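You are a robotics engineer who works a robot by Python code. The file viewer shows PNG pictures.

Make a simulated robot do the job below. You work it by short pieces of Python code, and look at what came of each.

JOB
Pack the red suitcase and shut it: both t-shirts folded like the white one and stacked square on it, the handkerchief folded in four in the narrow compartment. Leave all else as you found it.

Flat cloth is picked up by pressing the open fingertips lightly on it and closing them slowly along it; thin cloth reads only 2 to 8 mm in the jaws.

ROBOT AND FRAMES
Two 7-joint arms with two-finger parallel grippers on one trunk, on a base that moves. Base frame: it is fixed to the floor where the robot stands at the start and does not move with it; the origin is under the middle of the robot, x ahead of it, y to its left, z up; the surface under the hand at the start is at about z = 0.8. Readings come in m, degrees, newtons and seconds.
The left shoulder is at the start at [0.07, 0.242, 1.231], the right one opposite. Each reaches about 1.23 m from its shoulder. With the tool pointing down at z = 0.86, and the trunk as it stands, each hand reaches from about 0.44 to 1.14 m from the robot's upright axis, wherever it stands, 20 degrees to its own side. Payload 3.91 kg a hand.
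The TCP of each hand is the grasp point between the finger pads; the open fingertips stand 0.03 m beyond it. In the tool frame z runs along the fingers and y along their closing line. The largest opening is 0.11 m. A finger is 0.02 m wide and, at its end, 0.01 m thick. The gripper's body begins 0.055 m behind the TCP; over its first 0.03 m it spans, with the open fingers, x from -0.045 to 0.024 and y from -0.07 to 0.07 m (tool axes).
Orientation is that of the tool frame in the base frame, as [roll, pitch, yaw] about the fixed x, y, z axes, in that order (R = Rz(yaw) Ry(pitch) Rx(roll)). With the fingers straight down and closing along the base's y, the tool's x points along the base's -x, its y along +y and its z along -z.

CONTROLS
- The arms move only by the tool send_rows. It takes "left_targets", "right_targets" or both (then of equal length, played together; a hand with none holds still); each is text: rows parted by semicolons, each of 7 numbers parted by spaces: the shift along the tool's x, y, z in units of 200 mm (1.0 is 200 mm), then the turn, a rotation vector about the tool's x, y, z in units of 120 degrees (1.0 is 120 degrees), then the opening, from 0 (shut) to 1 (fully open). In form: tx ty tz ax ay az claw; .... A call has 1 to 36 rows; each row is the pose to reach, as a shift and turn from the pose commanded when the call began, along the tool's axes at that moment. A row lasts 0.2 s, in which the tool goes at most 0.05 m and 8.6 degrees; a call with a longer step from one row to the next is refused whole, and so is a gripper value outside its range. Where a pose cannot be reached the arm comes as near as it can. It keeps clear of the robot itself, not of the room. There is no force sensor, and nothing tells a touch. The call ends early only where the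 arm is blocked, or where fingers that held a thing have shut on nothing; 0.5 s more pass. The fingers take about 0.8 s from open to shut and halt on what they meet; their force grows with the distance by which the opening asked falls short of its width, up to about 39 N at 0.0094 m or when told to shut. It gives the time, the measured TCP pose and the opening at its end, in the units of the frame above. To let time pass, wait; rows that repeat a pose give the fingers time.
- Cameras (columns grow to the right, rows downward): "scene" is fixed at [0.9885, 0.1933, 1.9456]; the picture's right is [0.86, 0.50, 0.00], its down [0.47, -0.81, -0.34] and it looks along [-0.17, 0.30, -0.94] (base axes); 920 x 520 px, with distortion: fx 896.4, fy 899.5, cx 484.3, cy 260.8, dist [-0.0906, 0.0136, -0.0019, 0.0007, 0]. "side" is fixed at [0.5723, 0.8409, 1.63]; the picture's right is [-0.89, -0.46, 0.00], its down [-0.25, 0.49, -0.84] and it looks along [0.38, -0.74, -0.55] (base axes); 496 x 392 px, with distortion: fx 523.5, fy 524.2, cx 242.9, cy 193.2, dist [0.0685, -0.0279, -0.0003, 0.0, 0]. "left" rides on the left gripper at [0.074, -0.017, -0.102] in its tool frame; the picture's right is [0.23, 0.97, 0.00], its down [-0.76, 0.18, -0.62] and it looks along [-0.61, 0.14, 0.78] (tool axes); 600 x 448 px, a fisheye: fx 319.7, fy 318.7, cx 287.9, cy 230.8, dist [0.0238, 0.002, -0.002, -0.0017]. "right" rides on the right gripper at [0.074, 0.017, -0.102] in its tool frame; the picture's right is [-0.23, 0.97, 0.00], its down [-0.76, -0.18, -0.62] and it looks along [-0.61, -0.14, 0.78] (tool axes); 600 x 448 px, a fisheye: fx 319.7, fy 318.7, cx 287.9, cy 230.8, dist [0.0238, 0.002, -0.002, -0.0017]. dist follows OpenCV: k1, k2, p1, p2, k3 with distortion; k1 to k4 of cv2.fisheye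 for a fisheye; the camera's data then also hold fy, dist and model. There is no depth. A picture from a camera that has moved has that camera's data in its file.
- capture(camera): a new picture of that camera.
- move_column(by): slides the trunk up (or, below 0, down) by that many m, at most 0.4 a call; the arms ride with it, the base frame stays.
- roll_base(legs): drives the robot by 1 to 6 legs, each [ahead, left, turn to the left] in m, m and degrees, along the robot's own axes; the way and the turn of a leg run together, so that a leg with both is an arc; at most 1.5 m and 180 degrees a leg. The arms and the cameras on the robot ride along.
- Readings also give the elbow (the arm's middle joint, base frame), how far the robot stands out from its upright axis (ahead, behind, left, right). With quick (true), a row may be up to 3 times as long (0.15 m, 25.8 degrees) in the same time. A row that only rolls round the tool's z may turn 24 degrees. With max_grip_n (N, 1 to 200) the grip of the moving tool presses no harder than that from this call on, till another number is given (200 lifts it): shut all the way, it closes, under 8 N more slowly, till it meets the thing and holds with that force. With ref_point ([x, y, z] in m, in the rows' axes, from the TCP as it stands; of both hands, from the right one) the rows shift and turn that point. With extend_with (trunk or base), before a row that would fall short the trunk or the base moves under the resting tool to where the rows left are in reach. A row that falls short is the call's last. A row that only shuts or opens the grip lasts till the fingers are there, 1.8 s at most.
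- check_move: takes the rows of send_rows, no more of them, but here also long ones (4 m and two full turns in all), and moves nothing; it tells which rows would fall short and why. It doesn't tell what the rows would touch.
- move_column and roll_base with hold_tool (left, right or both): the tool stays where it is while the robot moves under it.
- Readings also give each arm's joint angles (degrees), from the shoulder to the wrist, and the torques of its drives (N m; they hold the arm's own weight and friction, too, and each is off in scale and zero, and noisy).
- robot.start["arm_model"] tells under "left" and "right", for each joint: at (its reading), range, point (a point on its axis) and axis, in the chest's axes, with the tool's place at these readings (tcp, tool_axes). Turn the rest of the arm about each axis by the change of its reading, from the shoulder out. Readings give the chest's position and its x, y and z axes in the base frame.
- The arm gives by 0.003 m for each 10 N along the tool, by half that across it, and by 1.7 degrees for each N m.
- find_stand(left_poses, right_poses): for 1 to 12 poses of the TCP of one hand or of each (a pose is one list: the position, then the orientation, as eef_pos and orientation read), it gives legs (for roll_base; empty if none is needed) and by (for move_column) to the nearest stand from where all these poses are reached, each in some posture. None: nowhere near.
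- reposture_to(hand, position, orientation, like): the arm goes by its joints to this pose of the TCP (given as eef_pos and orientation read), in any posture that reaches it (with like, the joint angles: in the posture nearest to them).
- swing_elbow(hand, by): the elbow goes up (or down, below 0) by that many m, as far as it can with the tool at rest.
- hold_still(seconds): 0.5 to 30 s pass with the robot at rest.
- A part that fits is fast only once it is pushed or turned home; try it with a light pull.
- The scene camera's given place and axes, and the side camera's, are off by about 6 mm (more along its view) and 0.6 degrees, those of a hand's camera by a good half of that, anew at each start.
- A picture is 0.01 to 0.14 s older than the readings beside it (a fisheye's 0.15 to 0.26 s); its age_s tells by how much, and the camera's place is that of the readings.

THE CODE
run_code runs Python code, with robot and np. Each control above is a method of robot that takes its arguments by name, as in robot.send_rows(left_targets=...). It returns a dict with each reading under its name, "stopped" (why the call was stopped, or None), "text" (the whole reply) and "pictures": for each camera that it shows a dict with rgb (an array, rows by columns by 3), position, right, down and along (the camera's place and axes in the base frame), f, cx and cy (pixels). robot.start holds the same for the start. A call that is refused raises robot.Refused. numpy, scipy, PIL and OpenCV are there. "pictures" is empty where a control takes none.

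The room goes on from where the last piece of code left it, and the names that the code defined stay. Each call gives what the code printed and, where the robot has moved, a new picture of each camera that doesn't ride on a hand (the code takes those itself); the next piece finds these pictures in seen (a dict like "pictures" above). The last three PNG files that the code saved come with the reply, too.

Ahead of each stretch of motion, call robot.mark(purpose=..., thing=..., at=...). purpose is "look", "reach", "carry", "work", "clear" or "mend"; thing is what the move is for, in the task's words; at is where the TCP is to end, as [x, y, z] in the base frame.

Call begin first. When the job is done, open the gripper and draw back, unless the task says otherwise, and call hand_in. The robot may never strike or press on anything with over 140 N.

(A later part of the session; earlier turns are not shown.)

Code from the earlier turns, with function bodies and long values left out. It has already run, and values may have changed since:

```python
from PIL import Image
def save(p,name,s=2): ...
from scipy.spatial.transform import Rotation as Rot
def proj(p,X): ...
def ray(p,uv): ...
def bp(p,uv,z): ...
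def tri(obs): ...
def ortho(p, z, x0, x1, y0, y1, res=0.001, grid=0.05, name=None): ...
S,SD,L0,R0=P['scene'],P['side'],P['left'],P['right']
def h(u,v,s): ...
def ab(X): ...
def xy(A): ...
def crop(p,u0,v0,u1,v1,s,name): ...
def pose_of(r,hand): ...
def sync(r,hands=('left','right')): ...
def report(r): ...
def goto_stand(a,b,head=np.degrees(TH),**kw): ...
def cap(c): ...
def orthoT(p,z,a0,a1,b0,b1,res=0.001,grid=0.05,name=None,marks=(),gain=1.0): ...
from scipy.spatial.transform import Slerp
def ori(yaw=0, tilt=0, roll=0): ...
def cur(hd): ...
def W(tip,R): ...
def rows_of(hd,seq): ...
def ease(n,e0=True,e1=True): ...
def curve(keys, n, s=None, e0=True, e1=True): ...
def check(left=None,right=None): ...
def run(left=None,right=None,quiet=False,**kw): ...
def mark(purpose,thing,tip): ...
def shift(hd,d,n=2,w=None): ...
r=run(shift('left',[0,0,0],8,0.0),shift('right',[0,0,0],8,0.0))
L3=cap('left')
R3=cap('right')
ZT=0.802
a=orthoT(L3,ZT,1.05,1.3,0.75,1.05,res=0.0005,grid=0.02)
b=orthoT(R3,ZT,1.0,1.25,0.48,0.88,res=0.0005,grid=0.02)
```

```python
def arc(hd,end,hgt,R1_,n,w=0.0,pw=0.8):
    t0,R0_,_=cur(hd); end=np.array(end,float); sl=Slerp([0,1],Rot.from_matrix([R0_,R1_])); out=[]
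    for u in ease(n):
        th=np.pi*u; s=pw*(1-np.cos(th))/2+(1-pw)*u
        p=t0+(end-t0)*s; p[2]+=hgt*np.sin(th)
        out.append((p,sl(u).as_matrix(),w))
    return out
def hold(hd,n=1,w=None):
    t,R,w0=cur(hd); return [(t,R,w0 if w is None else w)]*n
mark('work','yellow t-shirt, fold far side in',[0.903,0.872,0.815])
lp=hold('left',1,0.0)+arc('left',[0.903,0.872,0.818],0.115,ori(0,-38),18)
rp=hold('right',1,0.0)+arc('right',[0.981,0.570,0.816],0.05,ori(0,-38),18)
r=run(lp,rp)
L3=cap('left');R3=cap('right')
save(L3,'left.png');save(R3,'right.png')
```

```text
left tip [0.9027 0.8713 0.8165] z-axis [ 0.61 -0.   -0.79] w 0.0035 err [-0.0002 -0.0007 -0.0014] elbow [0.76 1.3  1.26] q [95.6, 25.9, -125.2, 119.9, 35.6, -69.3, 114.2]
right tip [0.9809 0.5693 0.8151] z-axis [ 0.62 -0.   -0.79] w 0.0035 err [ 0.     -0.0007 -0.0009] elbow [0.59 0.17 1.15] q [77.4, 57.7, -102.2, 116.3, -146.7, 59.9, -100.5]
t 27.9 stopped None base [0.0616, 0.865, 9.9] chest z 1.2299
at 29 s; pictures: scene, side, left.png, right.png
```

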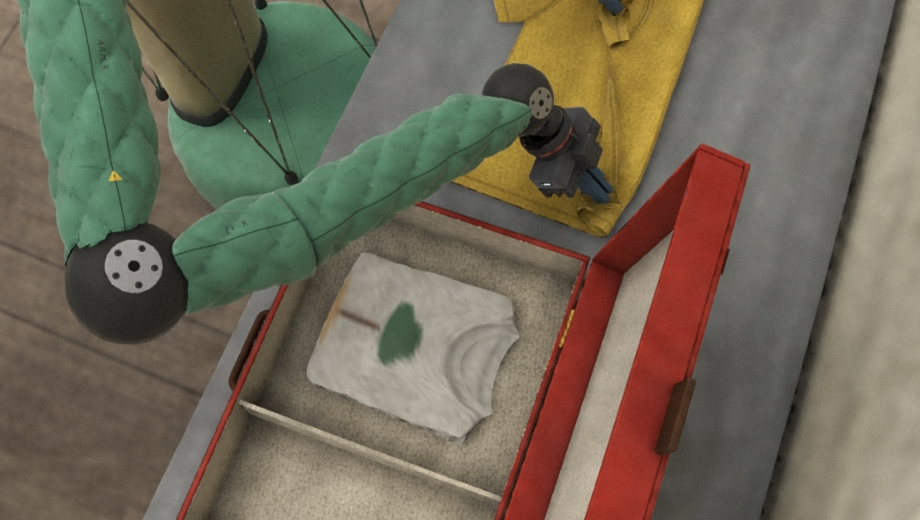

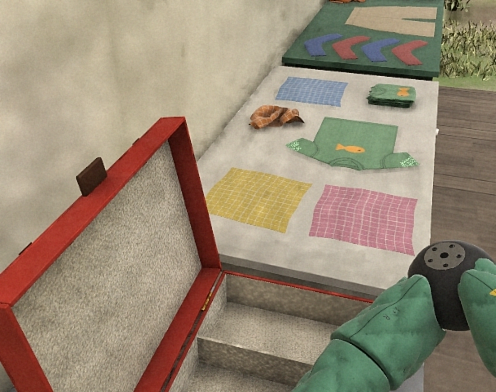

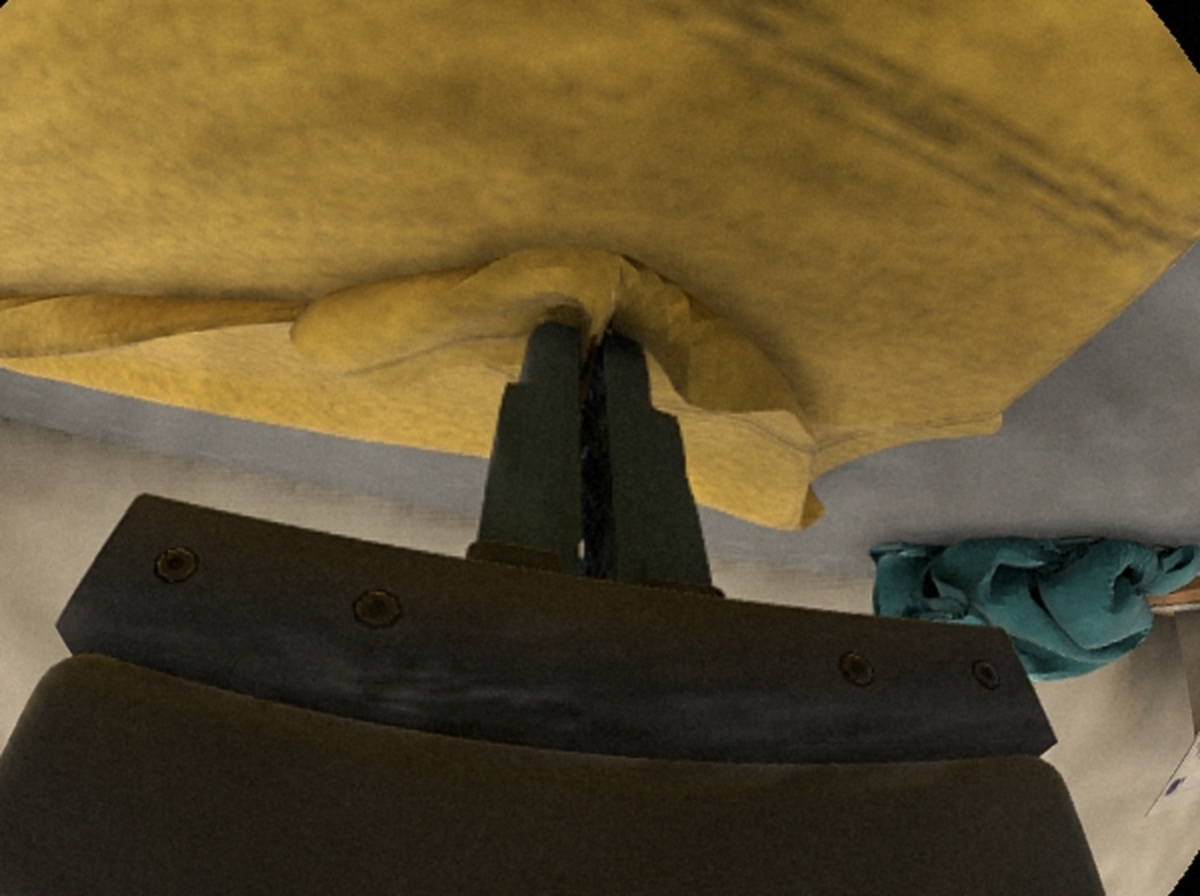

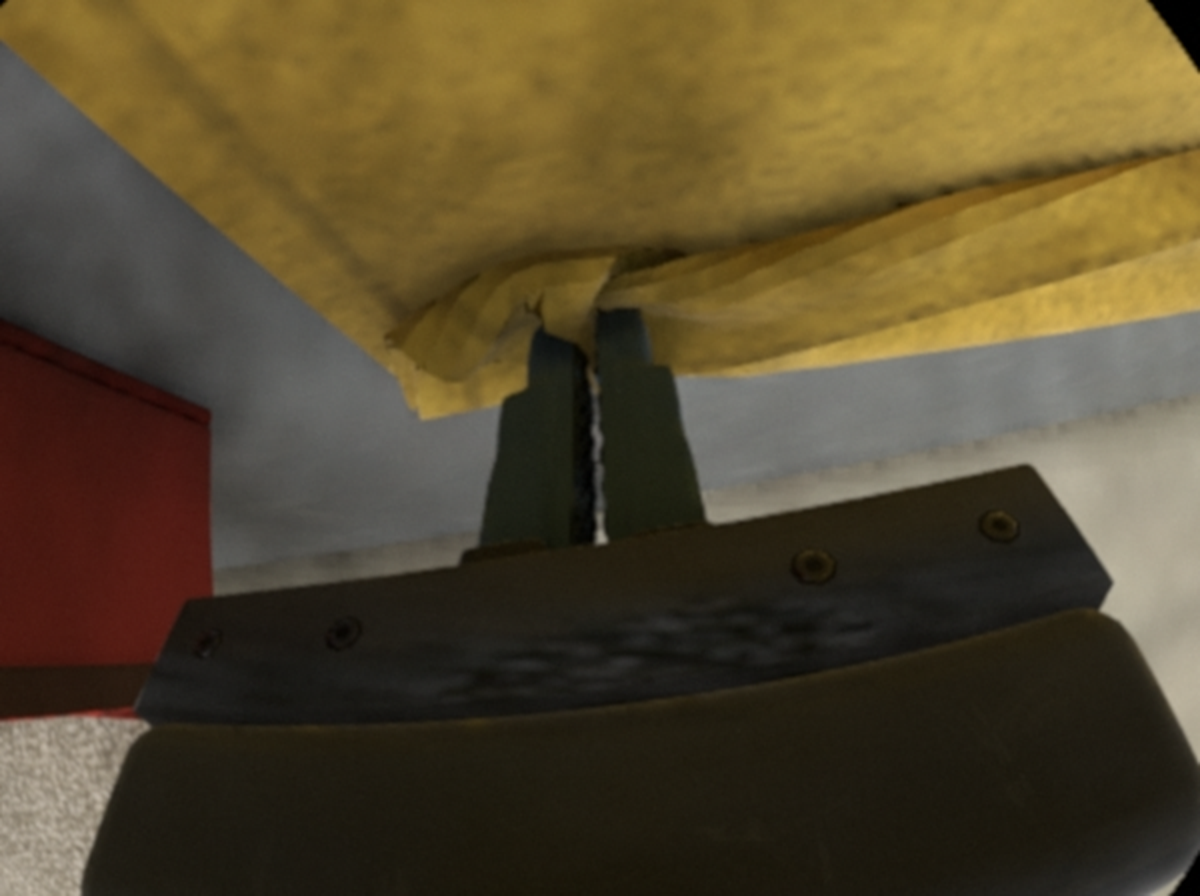

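```python
orthoT(seen['scene'],ZT+0.005,0.7,1.15,0.48,0.98,res=0.0005,grid=0.025,name='o1.png')
crop(seen['scene'],440,0,740,250,4,'c1.png')
```

```text
at 29 s; pictures: o1.png, c1.png
```

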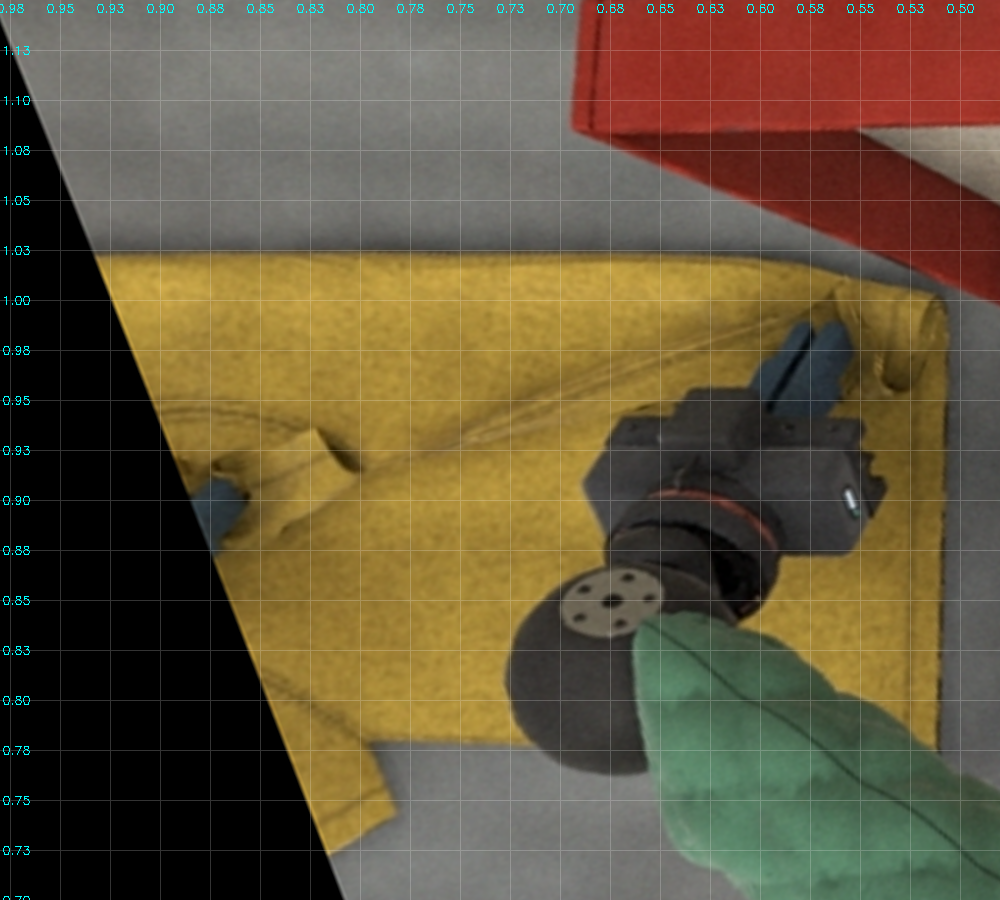

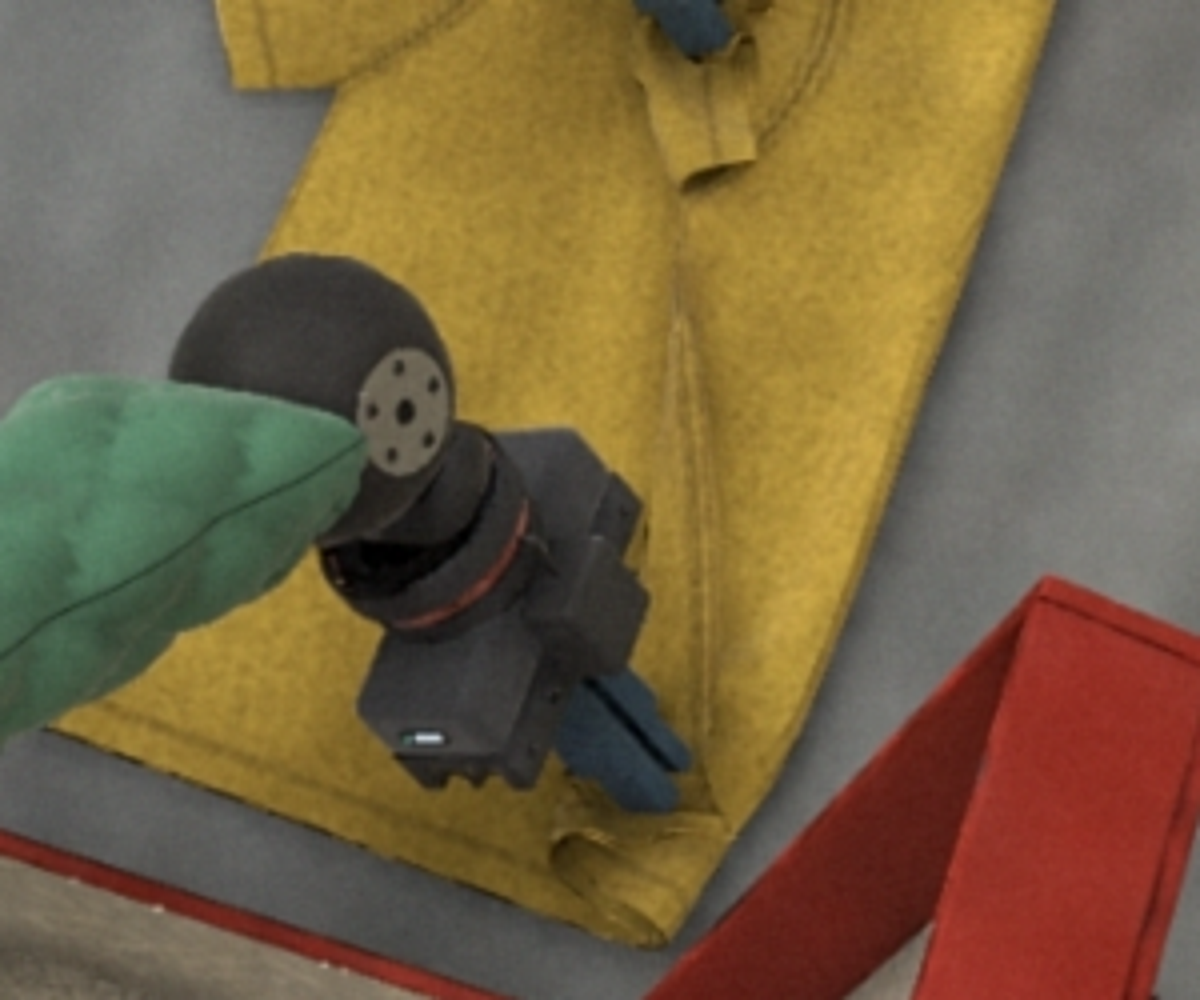

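```python
mark('mend','yellow t-shirt, lay far side back to grip anew',[1.205,0.876,0.806])
lp=arc('left',[1.208,0.876,0.806],0.125,ori(0,0),16)
rp=arc('right',[1.114,0.570,0.809],0.06,ori(0,-15),16)
r=run(lp,rp)
lp=curve([cur('left'),([1.208,0.882,0.808],ori(0,0),0.04),([1.207,0.885,0.812],ori(0,0),0.045),([1.20,0.885,0.85],ori(-25,0),0.04),([1.19,0.885,0.86],ori(-90,0),0.035)],16,s=[0,0.2,0.3,0.55,1],e0=False)
rp=curve([cur('right'),([1.114,0.565,0.811],ori(0,-15),0.04),([1.113,0.565,0.815],ori(0,-15),0.045),([1.105,0.572,0.85],ori(-25,-15),0.04),([1.10,0.57,0.86],ori(-90,-15),0.035)],16,s=[0,0.2,0.3,0.55,1],e0=False)
print(rows_of('left',lp)[1],rows_of('right',rp)[1])
```

```text
left tip [1.2081 0.8758 0.8044] z-axis [ 0. -0. -1.] w 0.0035 err [ 0.     -0.0001 -0.0016] elbow [0.8  1.15 1.19] q [87.3, 9.5, -112.0, 50.6, 102.2, -70.4, 39.0]
right tip [1.1141 0.5688 0.8073] z-axis [ 0.26 -0.   -0.96] w 0.0035 err [ 0.0001 -0.0011 -0.0018] elbow [0.68 0.25 1.17] q [82.5, 44.4, -100.4, 88.4, -108.1, 63.8, -129.3]
t 33.6 stopped None base [0.0616, 0.8651, 9.9] chest z 1.2297
[np.float64(0.014724103978528347), np.float64(9.27359854605812)] [np.float64(0.01410944729874248), np.float64(9.27359854605812)]
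at 34 s; pictures: scene, side
```

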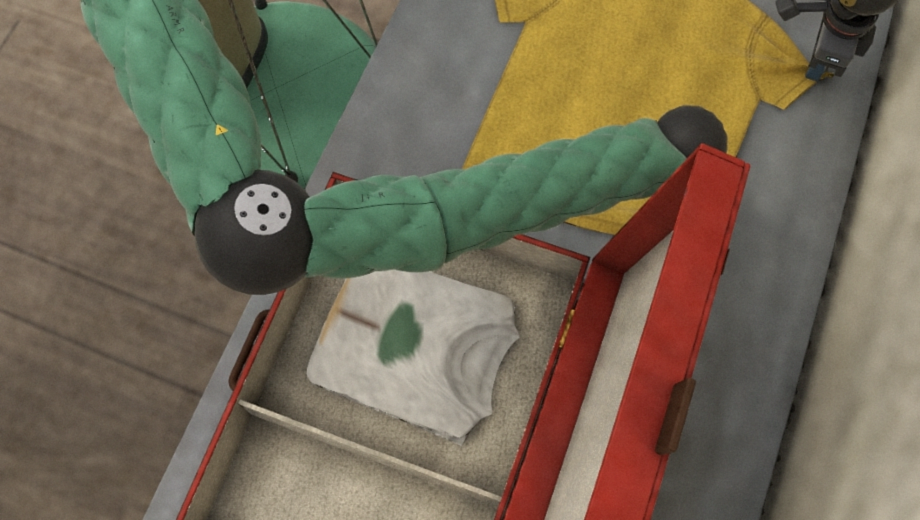

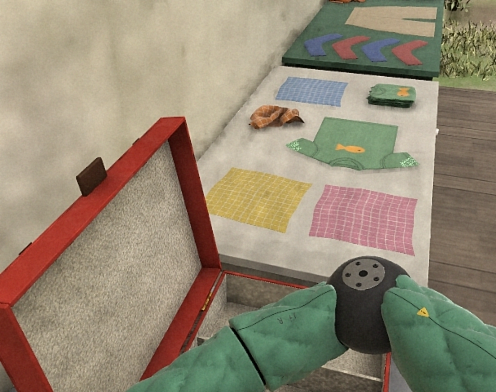

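```python
lp=curve([cur('left'),([1.208,0.882,0.808],ori(0,0),0.04),([1.207,0.885,0.812],ori(0,0),0.045),([1.20,0.885,0.85],ori(-25,0),0.04),([1.20,0.885,0.86],ori(-90,0),0.035)],19,s=[0,0.16,0.24,0.46,1],e0=False)
rp=curve([cur('right'),([1.114,0.565,0.811],ori(0,-15),0.04),([1.113,0.565,0.815],ori(0,-15),0.045),([1.108,0.572,0.85],ori(-25,-15),0.04),([1.108,0.57,0.86],ori(-90,-15),0.035)],19,s=[0,0.16,0.24,0.46,1],e0=False)
print(rows_of('left',lp)[1],rows_of('right',rp)[1])
r=run(lp,rp)
L3=cap('left');R3=cap('right')
save(L3,'left.png');save(R3,'right.png')
a=orthoT(L3,ZT,1.0,1.3,0.7,1.0,res=0.0005,grid=0.02)
b=orthoT(R3,ZT,0.95,1.25,0.42,0.72,res=0.0005,grid=0.02)
Image.fromarray(np.hstack([a,b])).save('o2.png')
```

```text
[np.float64(0.014307993006947267), np.float64(7.365200817934908)] [np.float64(0.013504536927786978), np.float64(7.365200817934913)]
left tip [1.1994 0.884  0.8595] z-axis [-0. -0. -1.] w 0.0367 err [-0.0004 -0.0011 -0.0005] elbow [0.8  1.18 1.21] q [89.2, 12.9, -107.1, 56.1, 98.8, -74.8, -48.2]
right tip [1.108  0.569  0.8585] z-axis [ 0.   -0.26 -0.97] w 0.0367 err [ 0.0001 -0.001  -0.0015] elbow [0.72 0.31 1.18] q [83.6, 37.6, -96.0, 81.5, -104.7, 89.7, -43.8]
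t 38.3 stopped None base [0.0616, 0.865, 9.9] chest z 1.2306
at 38 s; pictures: scene, side, left.png, right.png, o2.png
```

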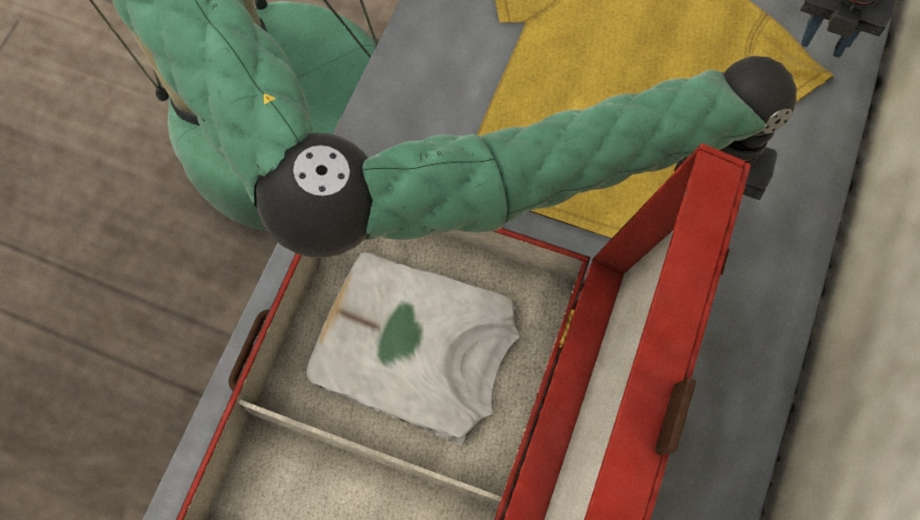

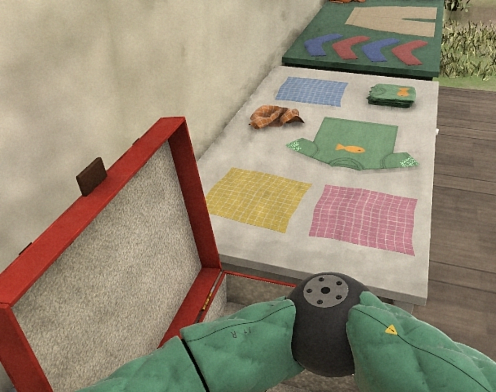

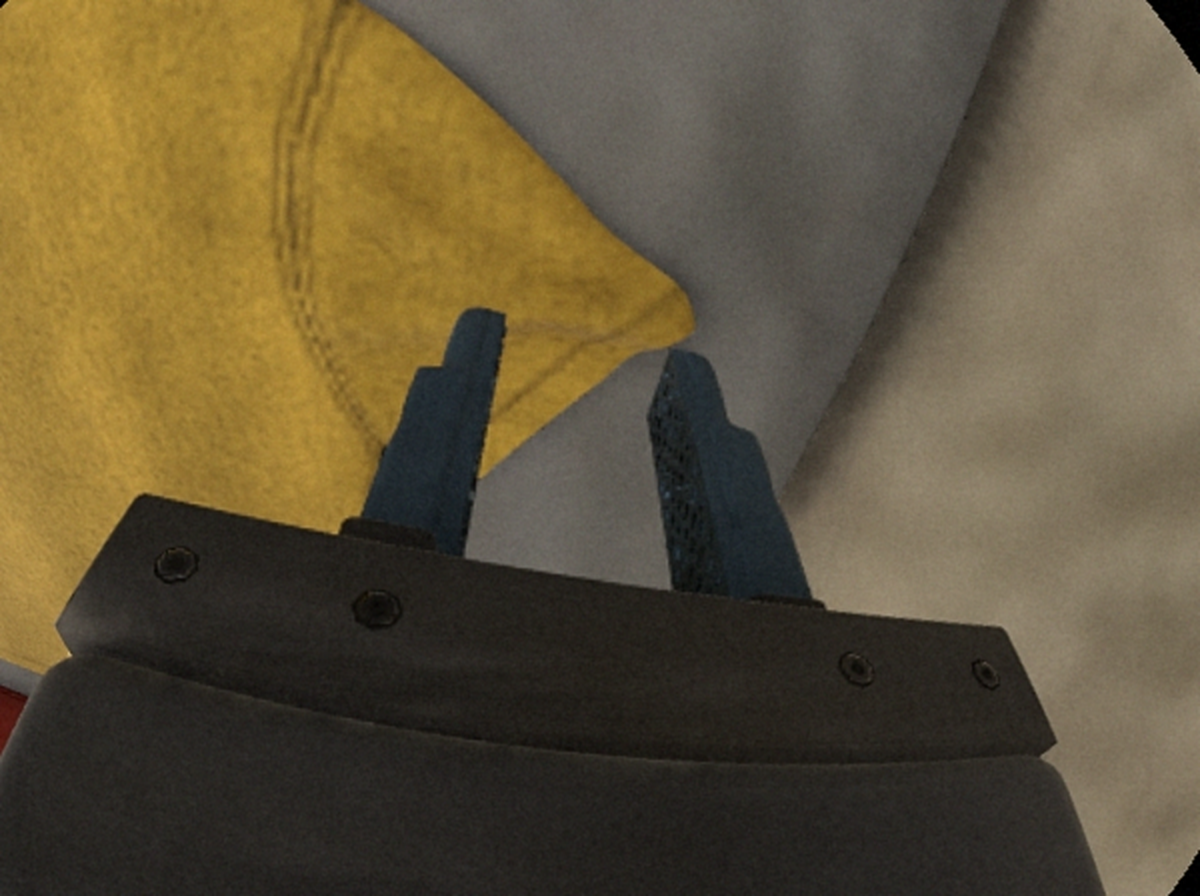

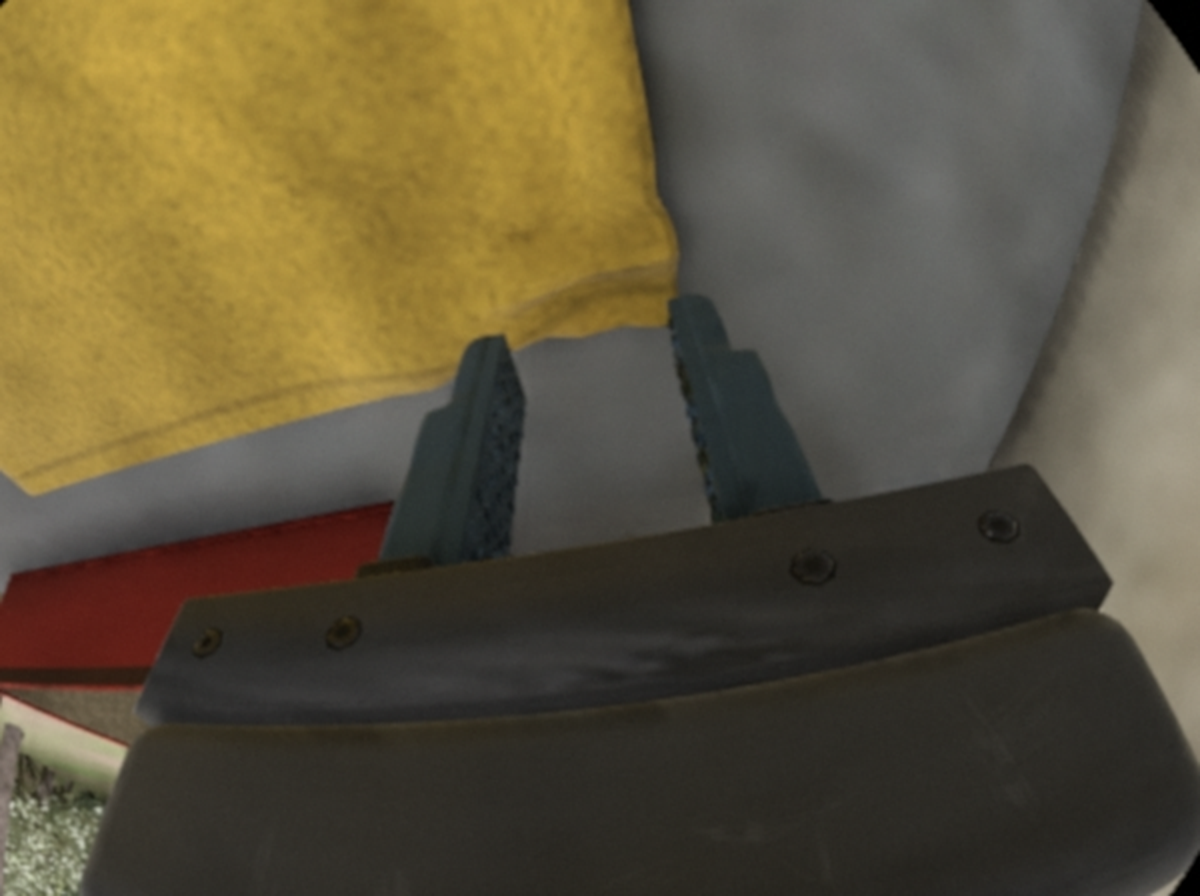

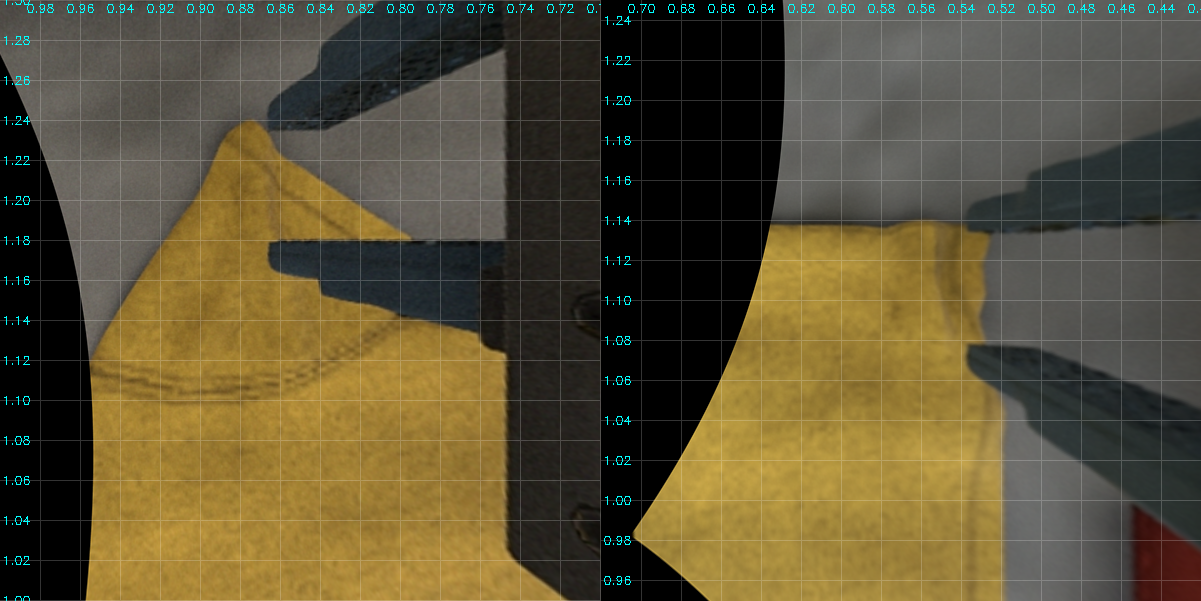

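```python
def pinch_rows(tip,R,w,fix,n=6):
    # closes from w; the finger on the side 'fix' (unit vector, or zeros) stays put
    tip=np.array(tip,float); fix=np.array(fix,float); out=[]
    for i in range(1,n+1):
        wi=w*(1-i/n); wc=max(wi,0.003)
        out.append((tip+fix*(w-wc)/2+np.array([0,0,-0.0001*i]),R,wi if wi>0.009 else 0.0))
    return out+[(out[-1][0],R,0.0)]
Rl,Rr=ori(-90,0),ori(-90,-15)
tl,tr=np.array([1.210,0.876,0.7985]),np.array([1.116,0.553,0.8005])
mark('reach','yellow t-shirt, far sleeve and hem corner',tl)
lp=curve([cur('left'),(tl+[0,0,0.02],Rl,0.032),(tl,Rl,0.032)],6)+[(tl,Rl,0.032)]+pinch_rows(tl,Rl,0.032,[-1,0,0])
rp=curve([cur('right'),(tr+[0,0,0.02],Rr,0.032),(tr,Rr,0.032)],6)+[(tr,Rr,0.032)]+pinch_rows(tr,Rr,0.032,[-1,0,0])
r=run(lp,rp)
L3=cap('left');R3=cap('right')
save(L3,'left.png');save(R3,'right.png')
```

```text
left tip [1.1962 0.8757 0.8019] z-axis [ 0.01 -0.01 -1.  ] w 0.0023 err [ 0.0005 -0.0001  0.004 ] elbow [0.8  1.16 1.18] q [85.7, 11.2, -108.1, 53.4, 97.7, -71.3, -49.0]
right tip [1.1039 0.5529 0.8045] z-axis [ 0.01 -0.25 -0.97] w 0.0039 err [0.0022 0.0001 0.0046] elbow [0.72 0.3  1.15] q [80.3, 37.9, -96.8, 79.8, -106.7, 85.9, -44.2]
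t 41.2 stopped None base [0.0616, 0.865, 9.9] chest z 1.2301
at 41 s; pictures: scene, side, left.png, right.png
```

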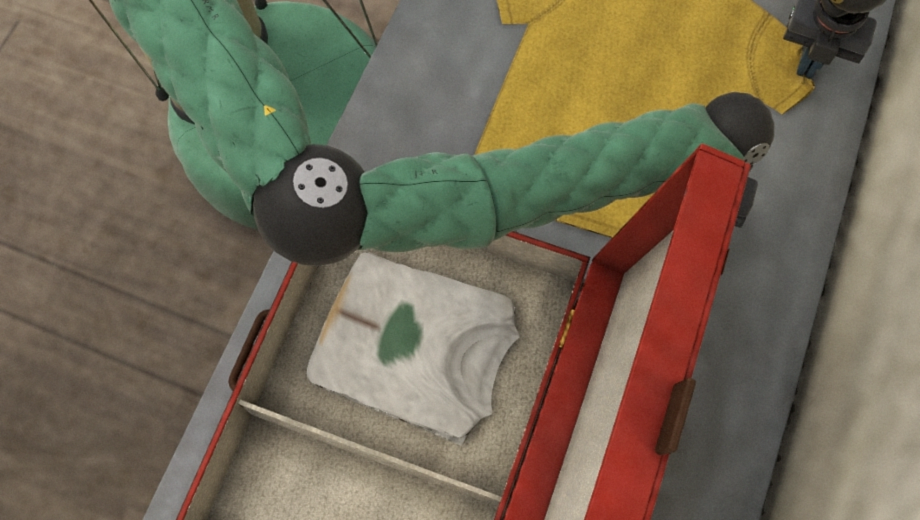

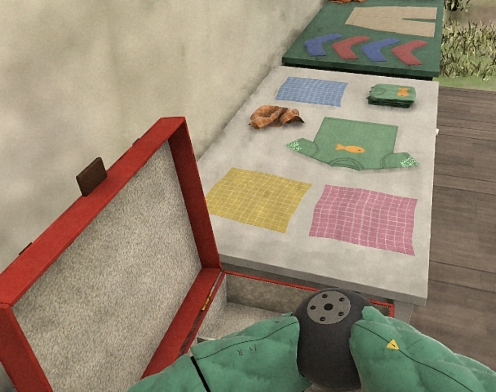

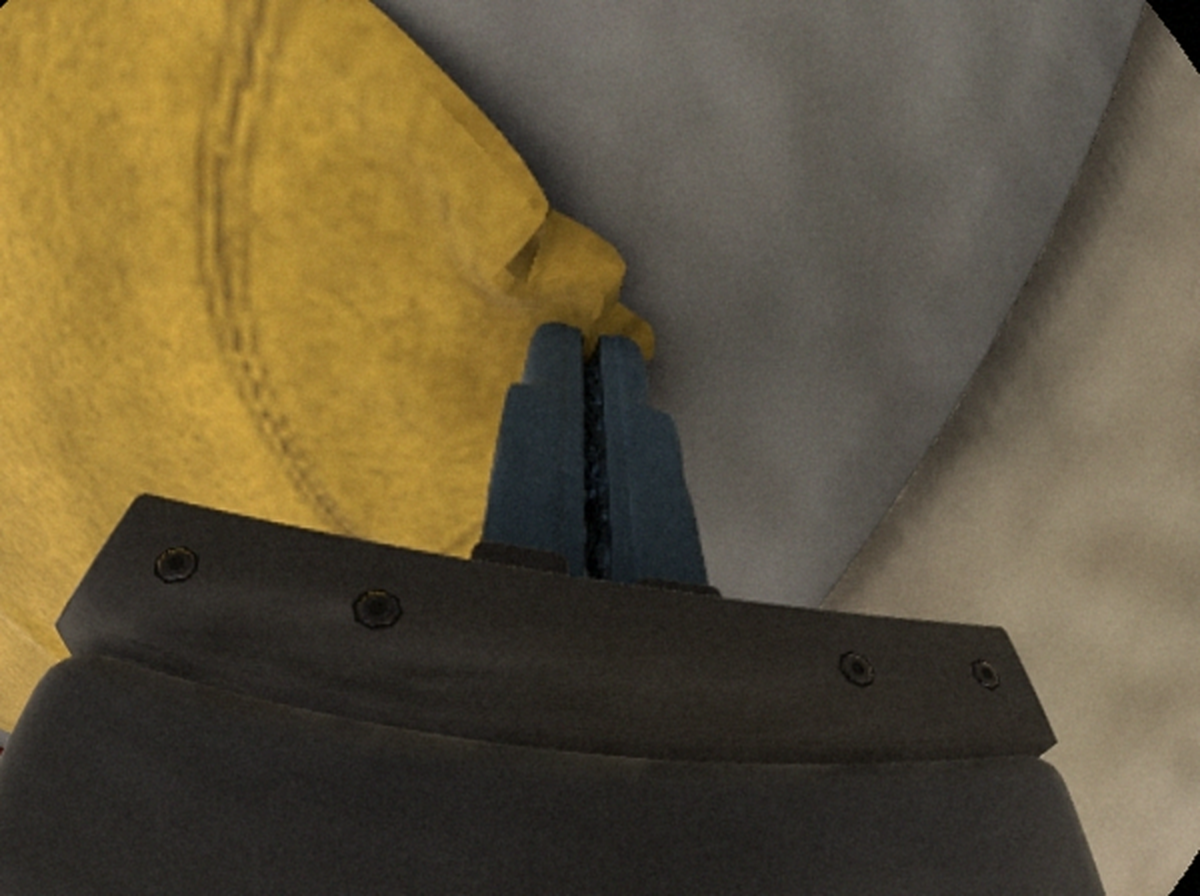

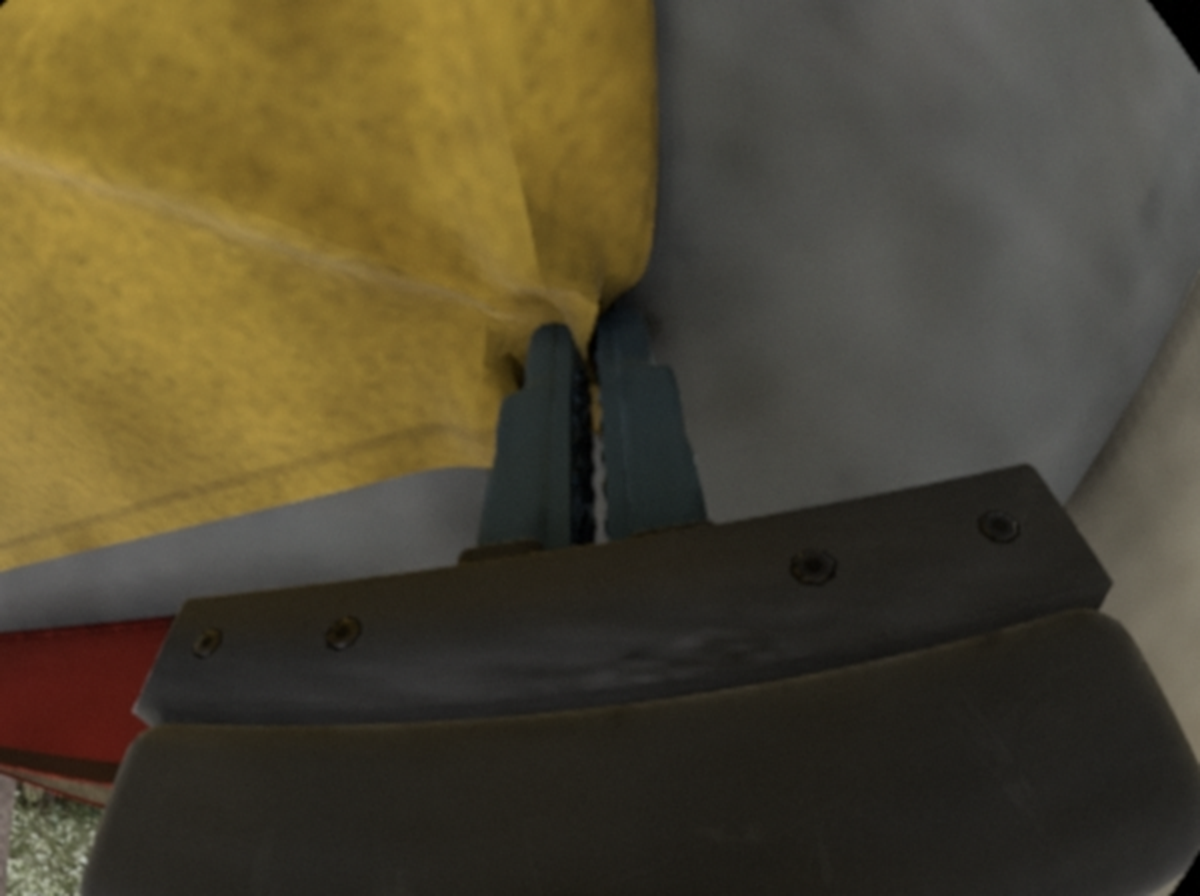

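```python
def rot(axis,deg): return Rot.from_euler({'a':'x','b':'y','z':'z'}[axis],deg,degrees=True).as_matrix()
mark('work','yellow t-shirt, fold far side in',[0.94,0.876,0.82])
lp=arc('left',[0.940,0.876,0.822],0.095,rot('b',-45)@ori(-90,0),16)
rp=arc('right',[1.030,0.555,0.824],0.025,rot('b',-45)@ori(-90,-8),16)
check(lp,rp)
r=run(lp,rp)
L3=cap('left');R3=cap('right');S1=cap('scene')
save(L3,'left.png');save(R3,'right.png')
orthoT(S1,ZT+0.005,0.7,1.15,0.48,0.98,res=0.0005,grid=0.025,name='o1.png')
```

```text
left step [np.float64(0.03084210666879055), np.float64(3.5046386718750004)]
right step [np.float64(0.01015482314378112), np.float64(3.5446096367410274)]
every row is in reach
left tip [0.9397 0.8756 0.8206] z-axis [ 0.71  0.   -0.71] w 0.0023 err [-0.0002 -0.0006 -0.0014] elbow [0.76 1.31 1.23] q [92.4, 27.1, -122.8, 117.5, 27.7, -72.0, 23.0]
right tip [1.0299 0.5541 0.8223] z-axis [ 0.7  -0.14 -0.7 ] w 0.0039 err [ 0.0001 -0.0008 -0.0016] elbow [0.61 0.19 1.13] q [74.4, 54.4, -98.6, 111.9, -155.3, 66.6, -8.0]
t 45.5 stopped None base [0.0616, 0.865, 9.9] chest z 1.2299
at 46 s; pictures: scene, side, left.png, right.png, o1.png
```

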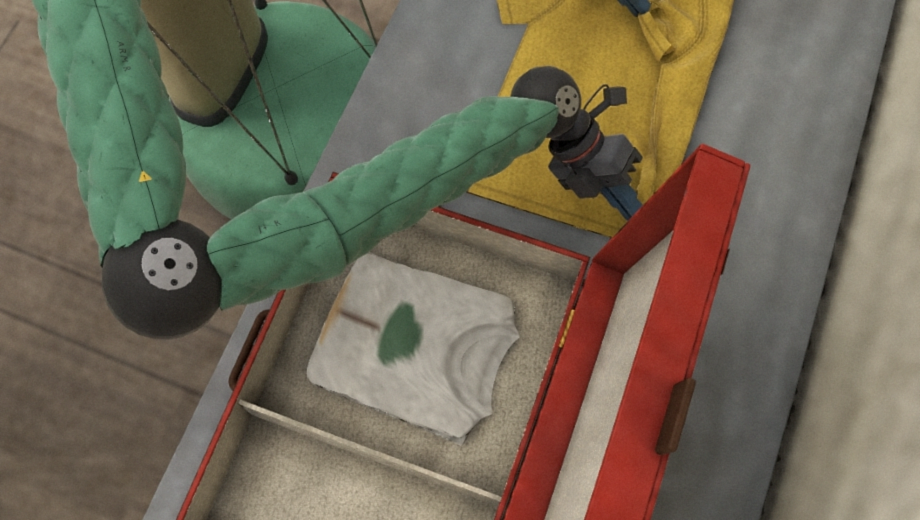

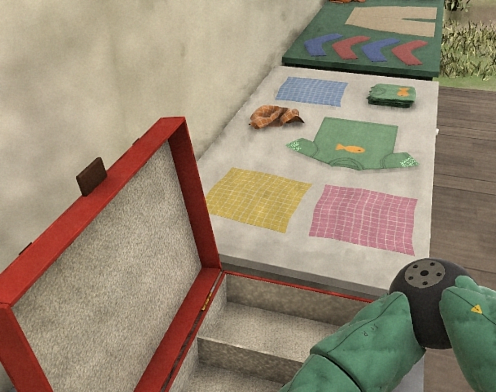

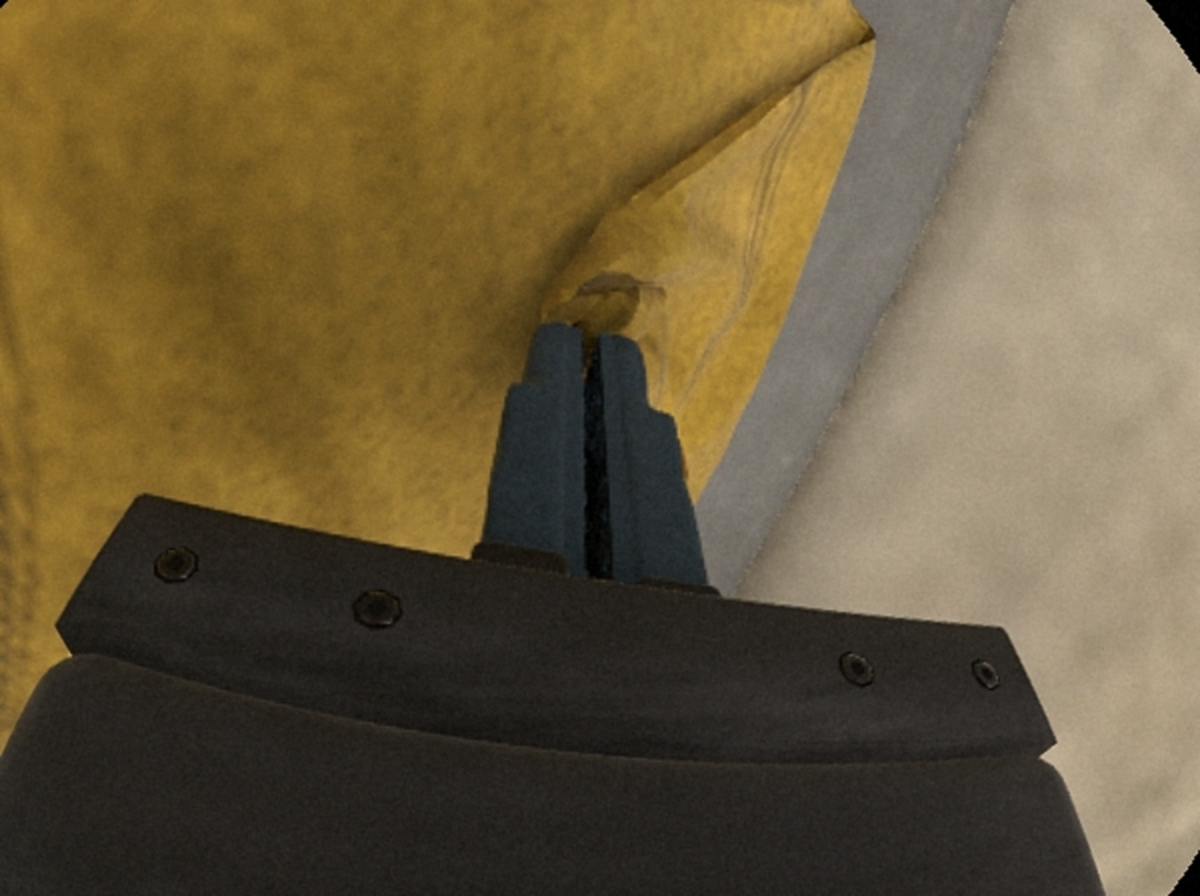

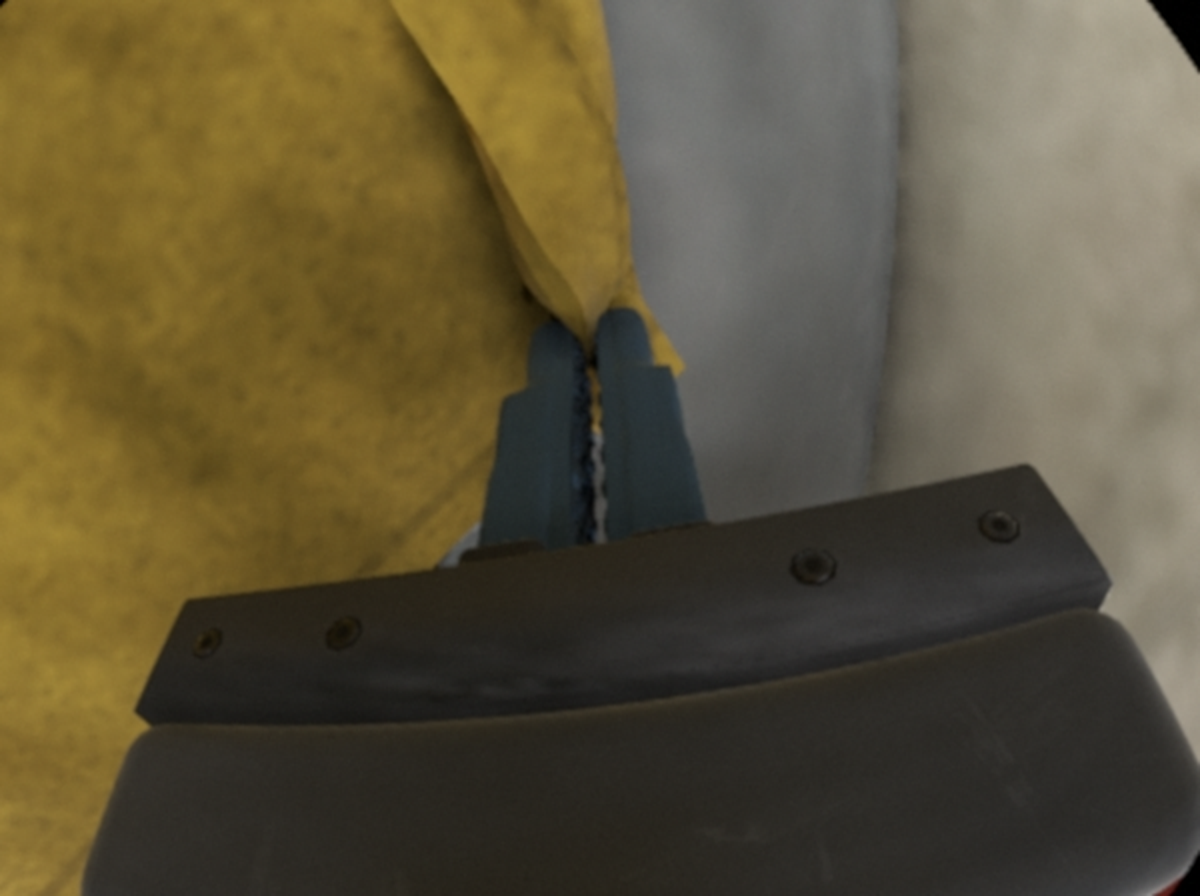

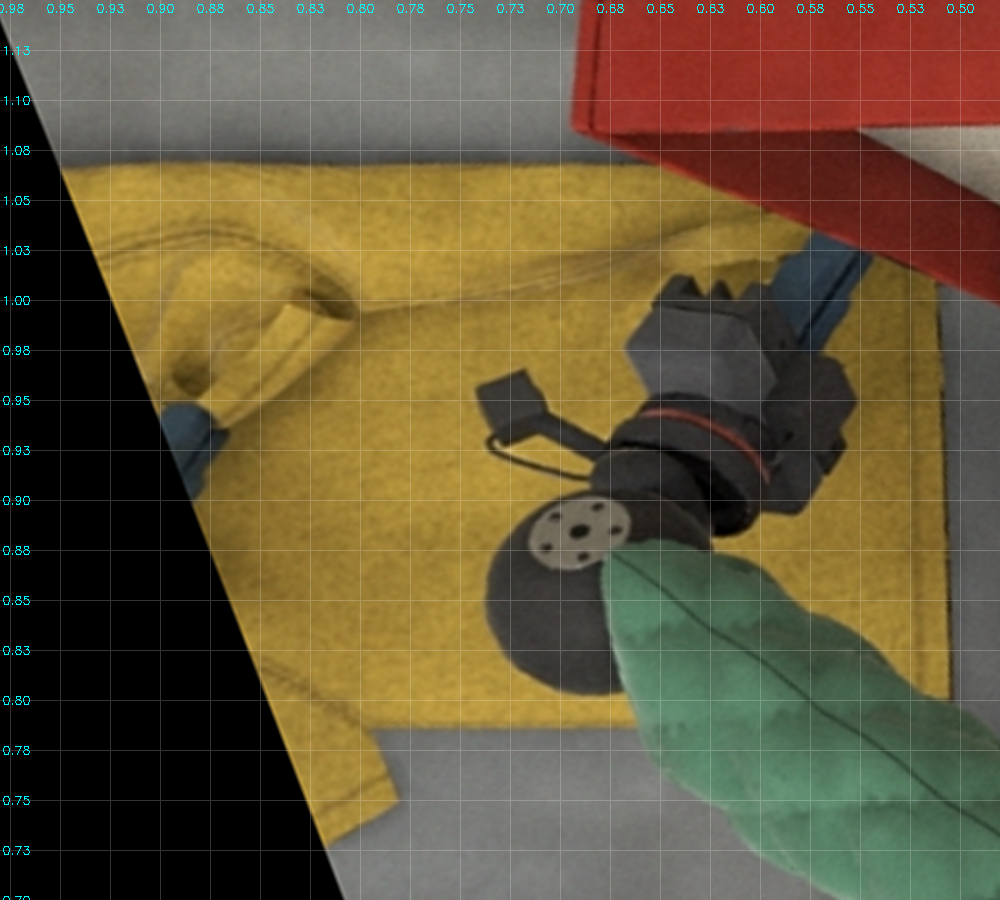

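```python
mark('clear','yellow t-shirt, far side',[0.72,0.88,0.90])
Rl=cur('left')[1];Rr=cur('right')[1]
lp=curve([cur('left'),([0.932,0.876,0.822],Rl,0.0),([0.926,0.876,0.828],Rl,0.026),([0.915,0.876,0.832],Rl,0.028),([0.87,0.878,0.865],rot('b',-38)@ori(-90),0.032),([0.73,0.89,0.91],ori(-90,0),0.032)],18,s=[0,0.08,0.22,0.32,0.5,1],e0=False)
rp=curve([cur('right'),([1.022,0.555,0.822],Rr,0.0),([1.016,0.555,0.828],Rr,0.026),([1.005,0.555,0.832],Rr,0.028),([0.96,0.556,0.865],rot('b',-38)@ori(-90,-6),0.032),([0.82,0.555,0.91],ori(-90,0),0.032)],18,s=[0,0.08,0.22,0.32,0.5,1],e0=False)
check(lp,rp)
r=run(lp,rp)
L3=cap('left');R3=cap('right');S1=cap('scene')
save(L3,'left.png');save(R3,'right.png')
orthoT(S1,ZT+0.005,0.7,1.15,0.48,0.98,res=0.0005,grid=0.025,name='o1.png')
```

```text
left step [np.float64(0.022497595125284226), np.float64(4.555239628111426)]
right step [np.float64(0.022521218907643546), np.float64(4.609600825484249)]
every row is in reach
left tip [0.7293 0.8888 0.9079] z-axis [ 0. -0. -1.] w 0.0304 err [-0.0006 -0.0013 -0.0021] elbow [0.72 1.36 1.3 ] q [99.8, 33.9, -113.2, 130.6, 83.9, -71.2, 5.5]
right tip [0.82   0.5545 0.9087] z-axis [ 0.  0. -1.] w 0.0304 err [ 0.0001 -0.0006 -0.0013] elbow [0.55 0.13 1.2 ] q [83.6, 63.9, -94.3, 124.8, -98.6, 83.0, -27.6]
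t 49.6 stopped None base [0.0616, 0.865, 9.9] chest z 1.2303
at 50 s; pictures: scene, side, left.png, right.png, o1.png
```

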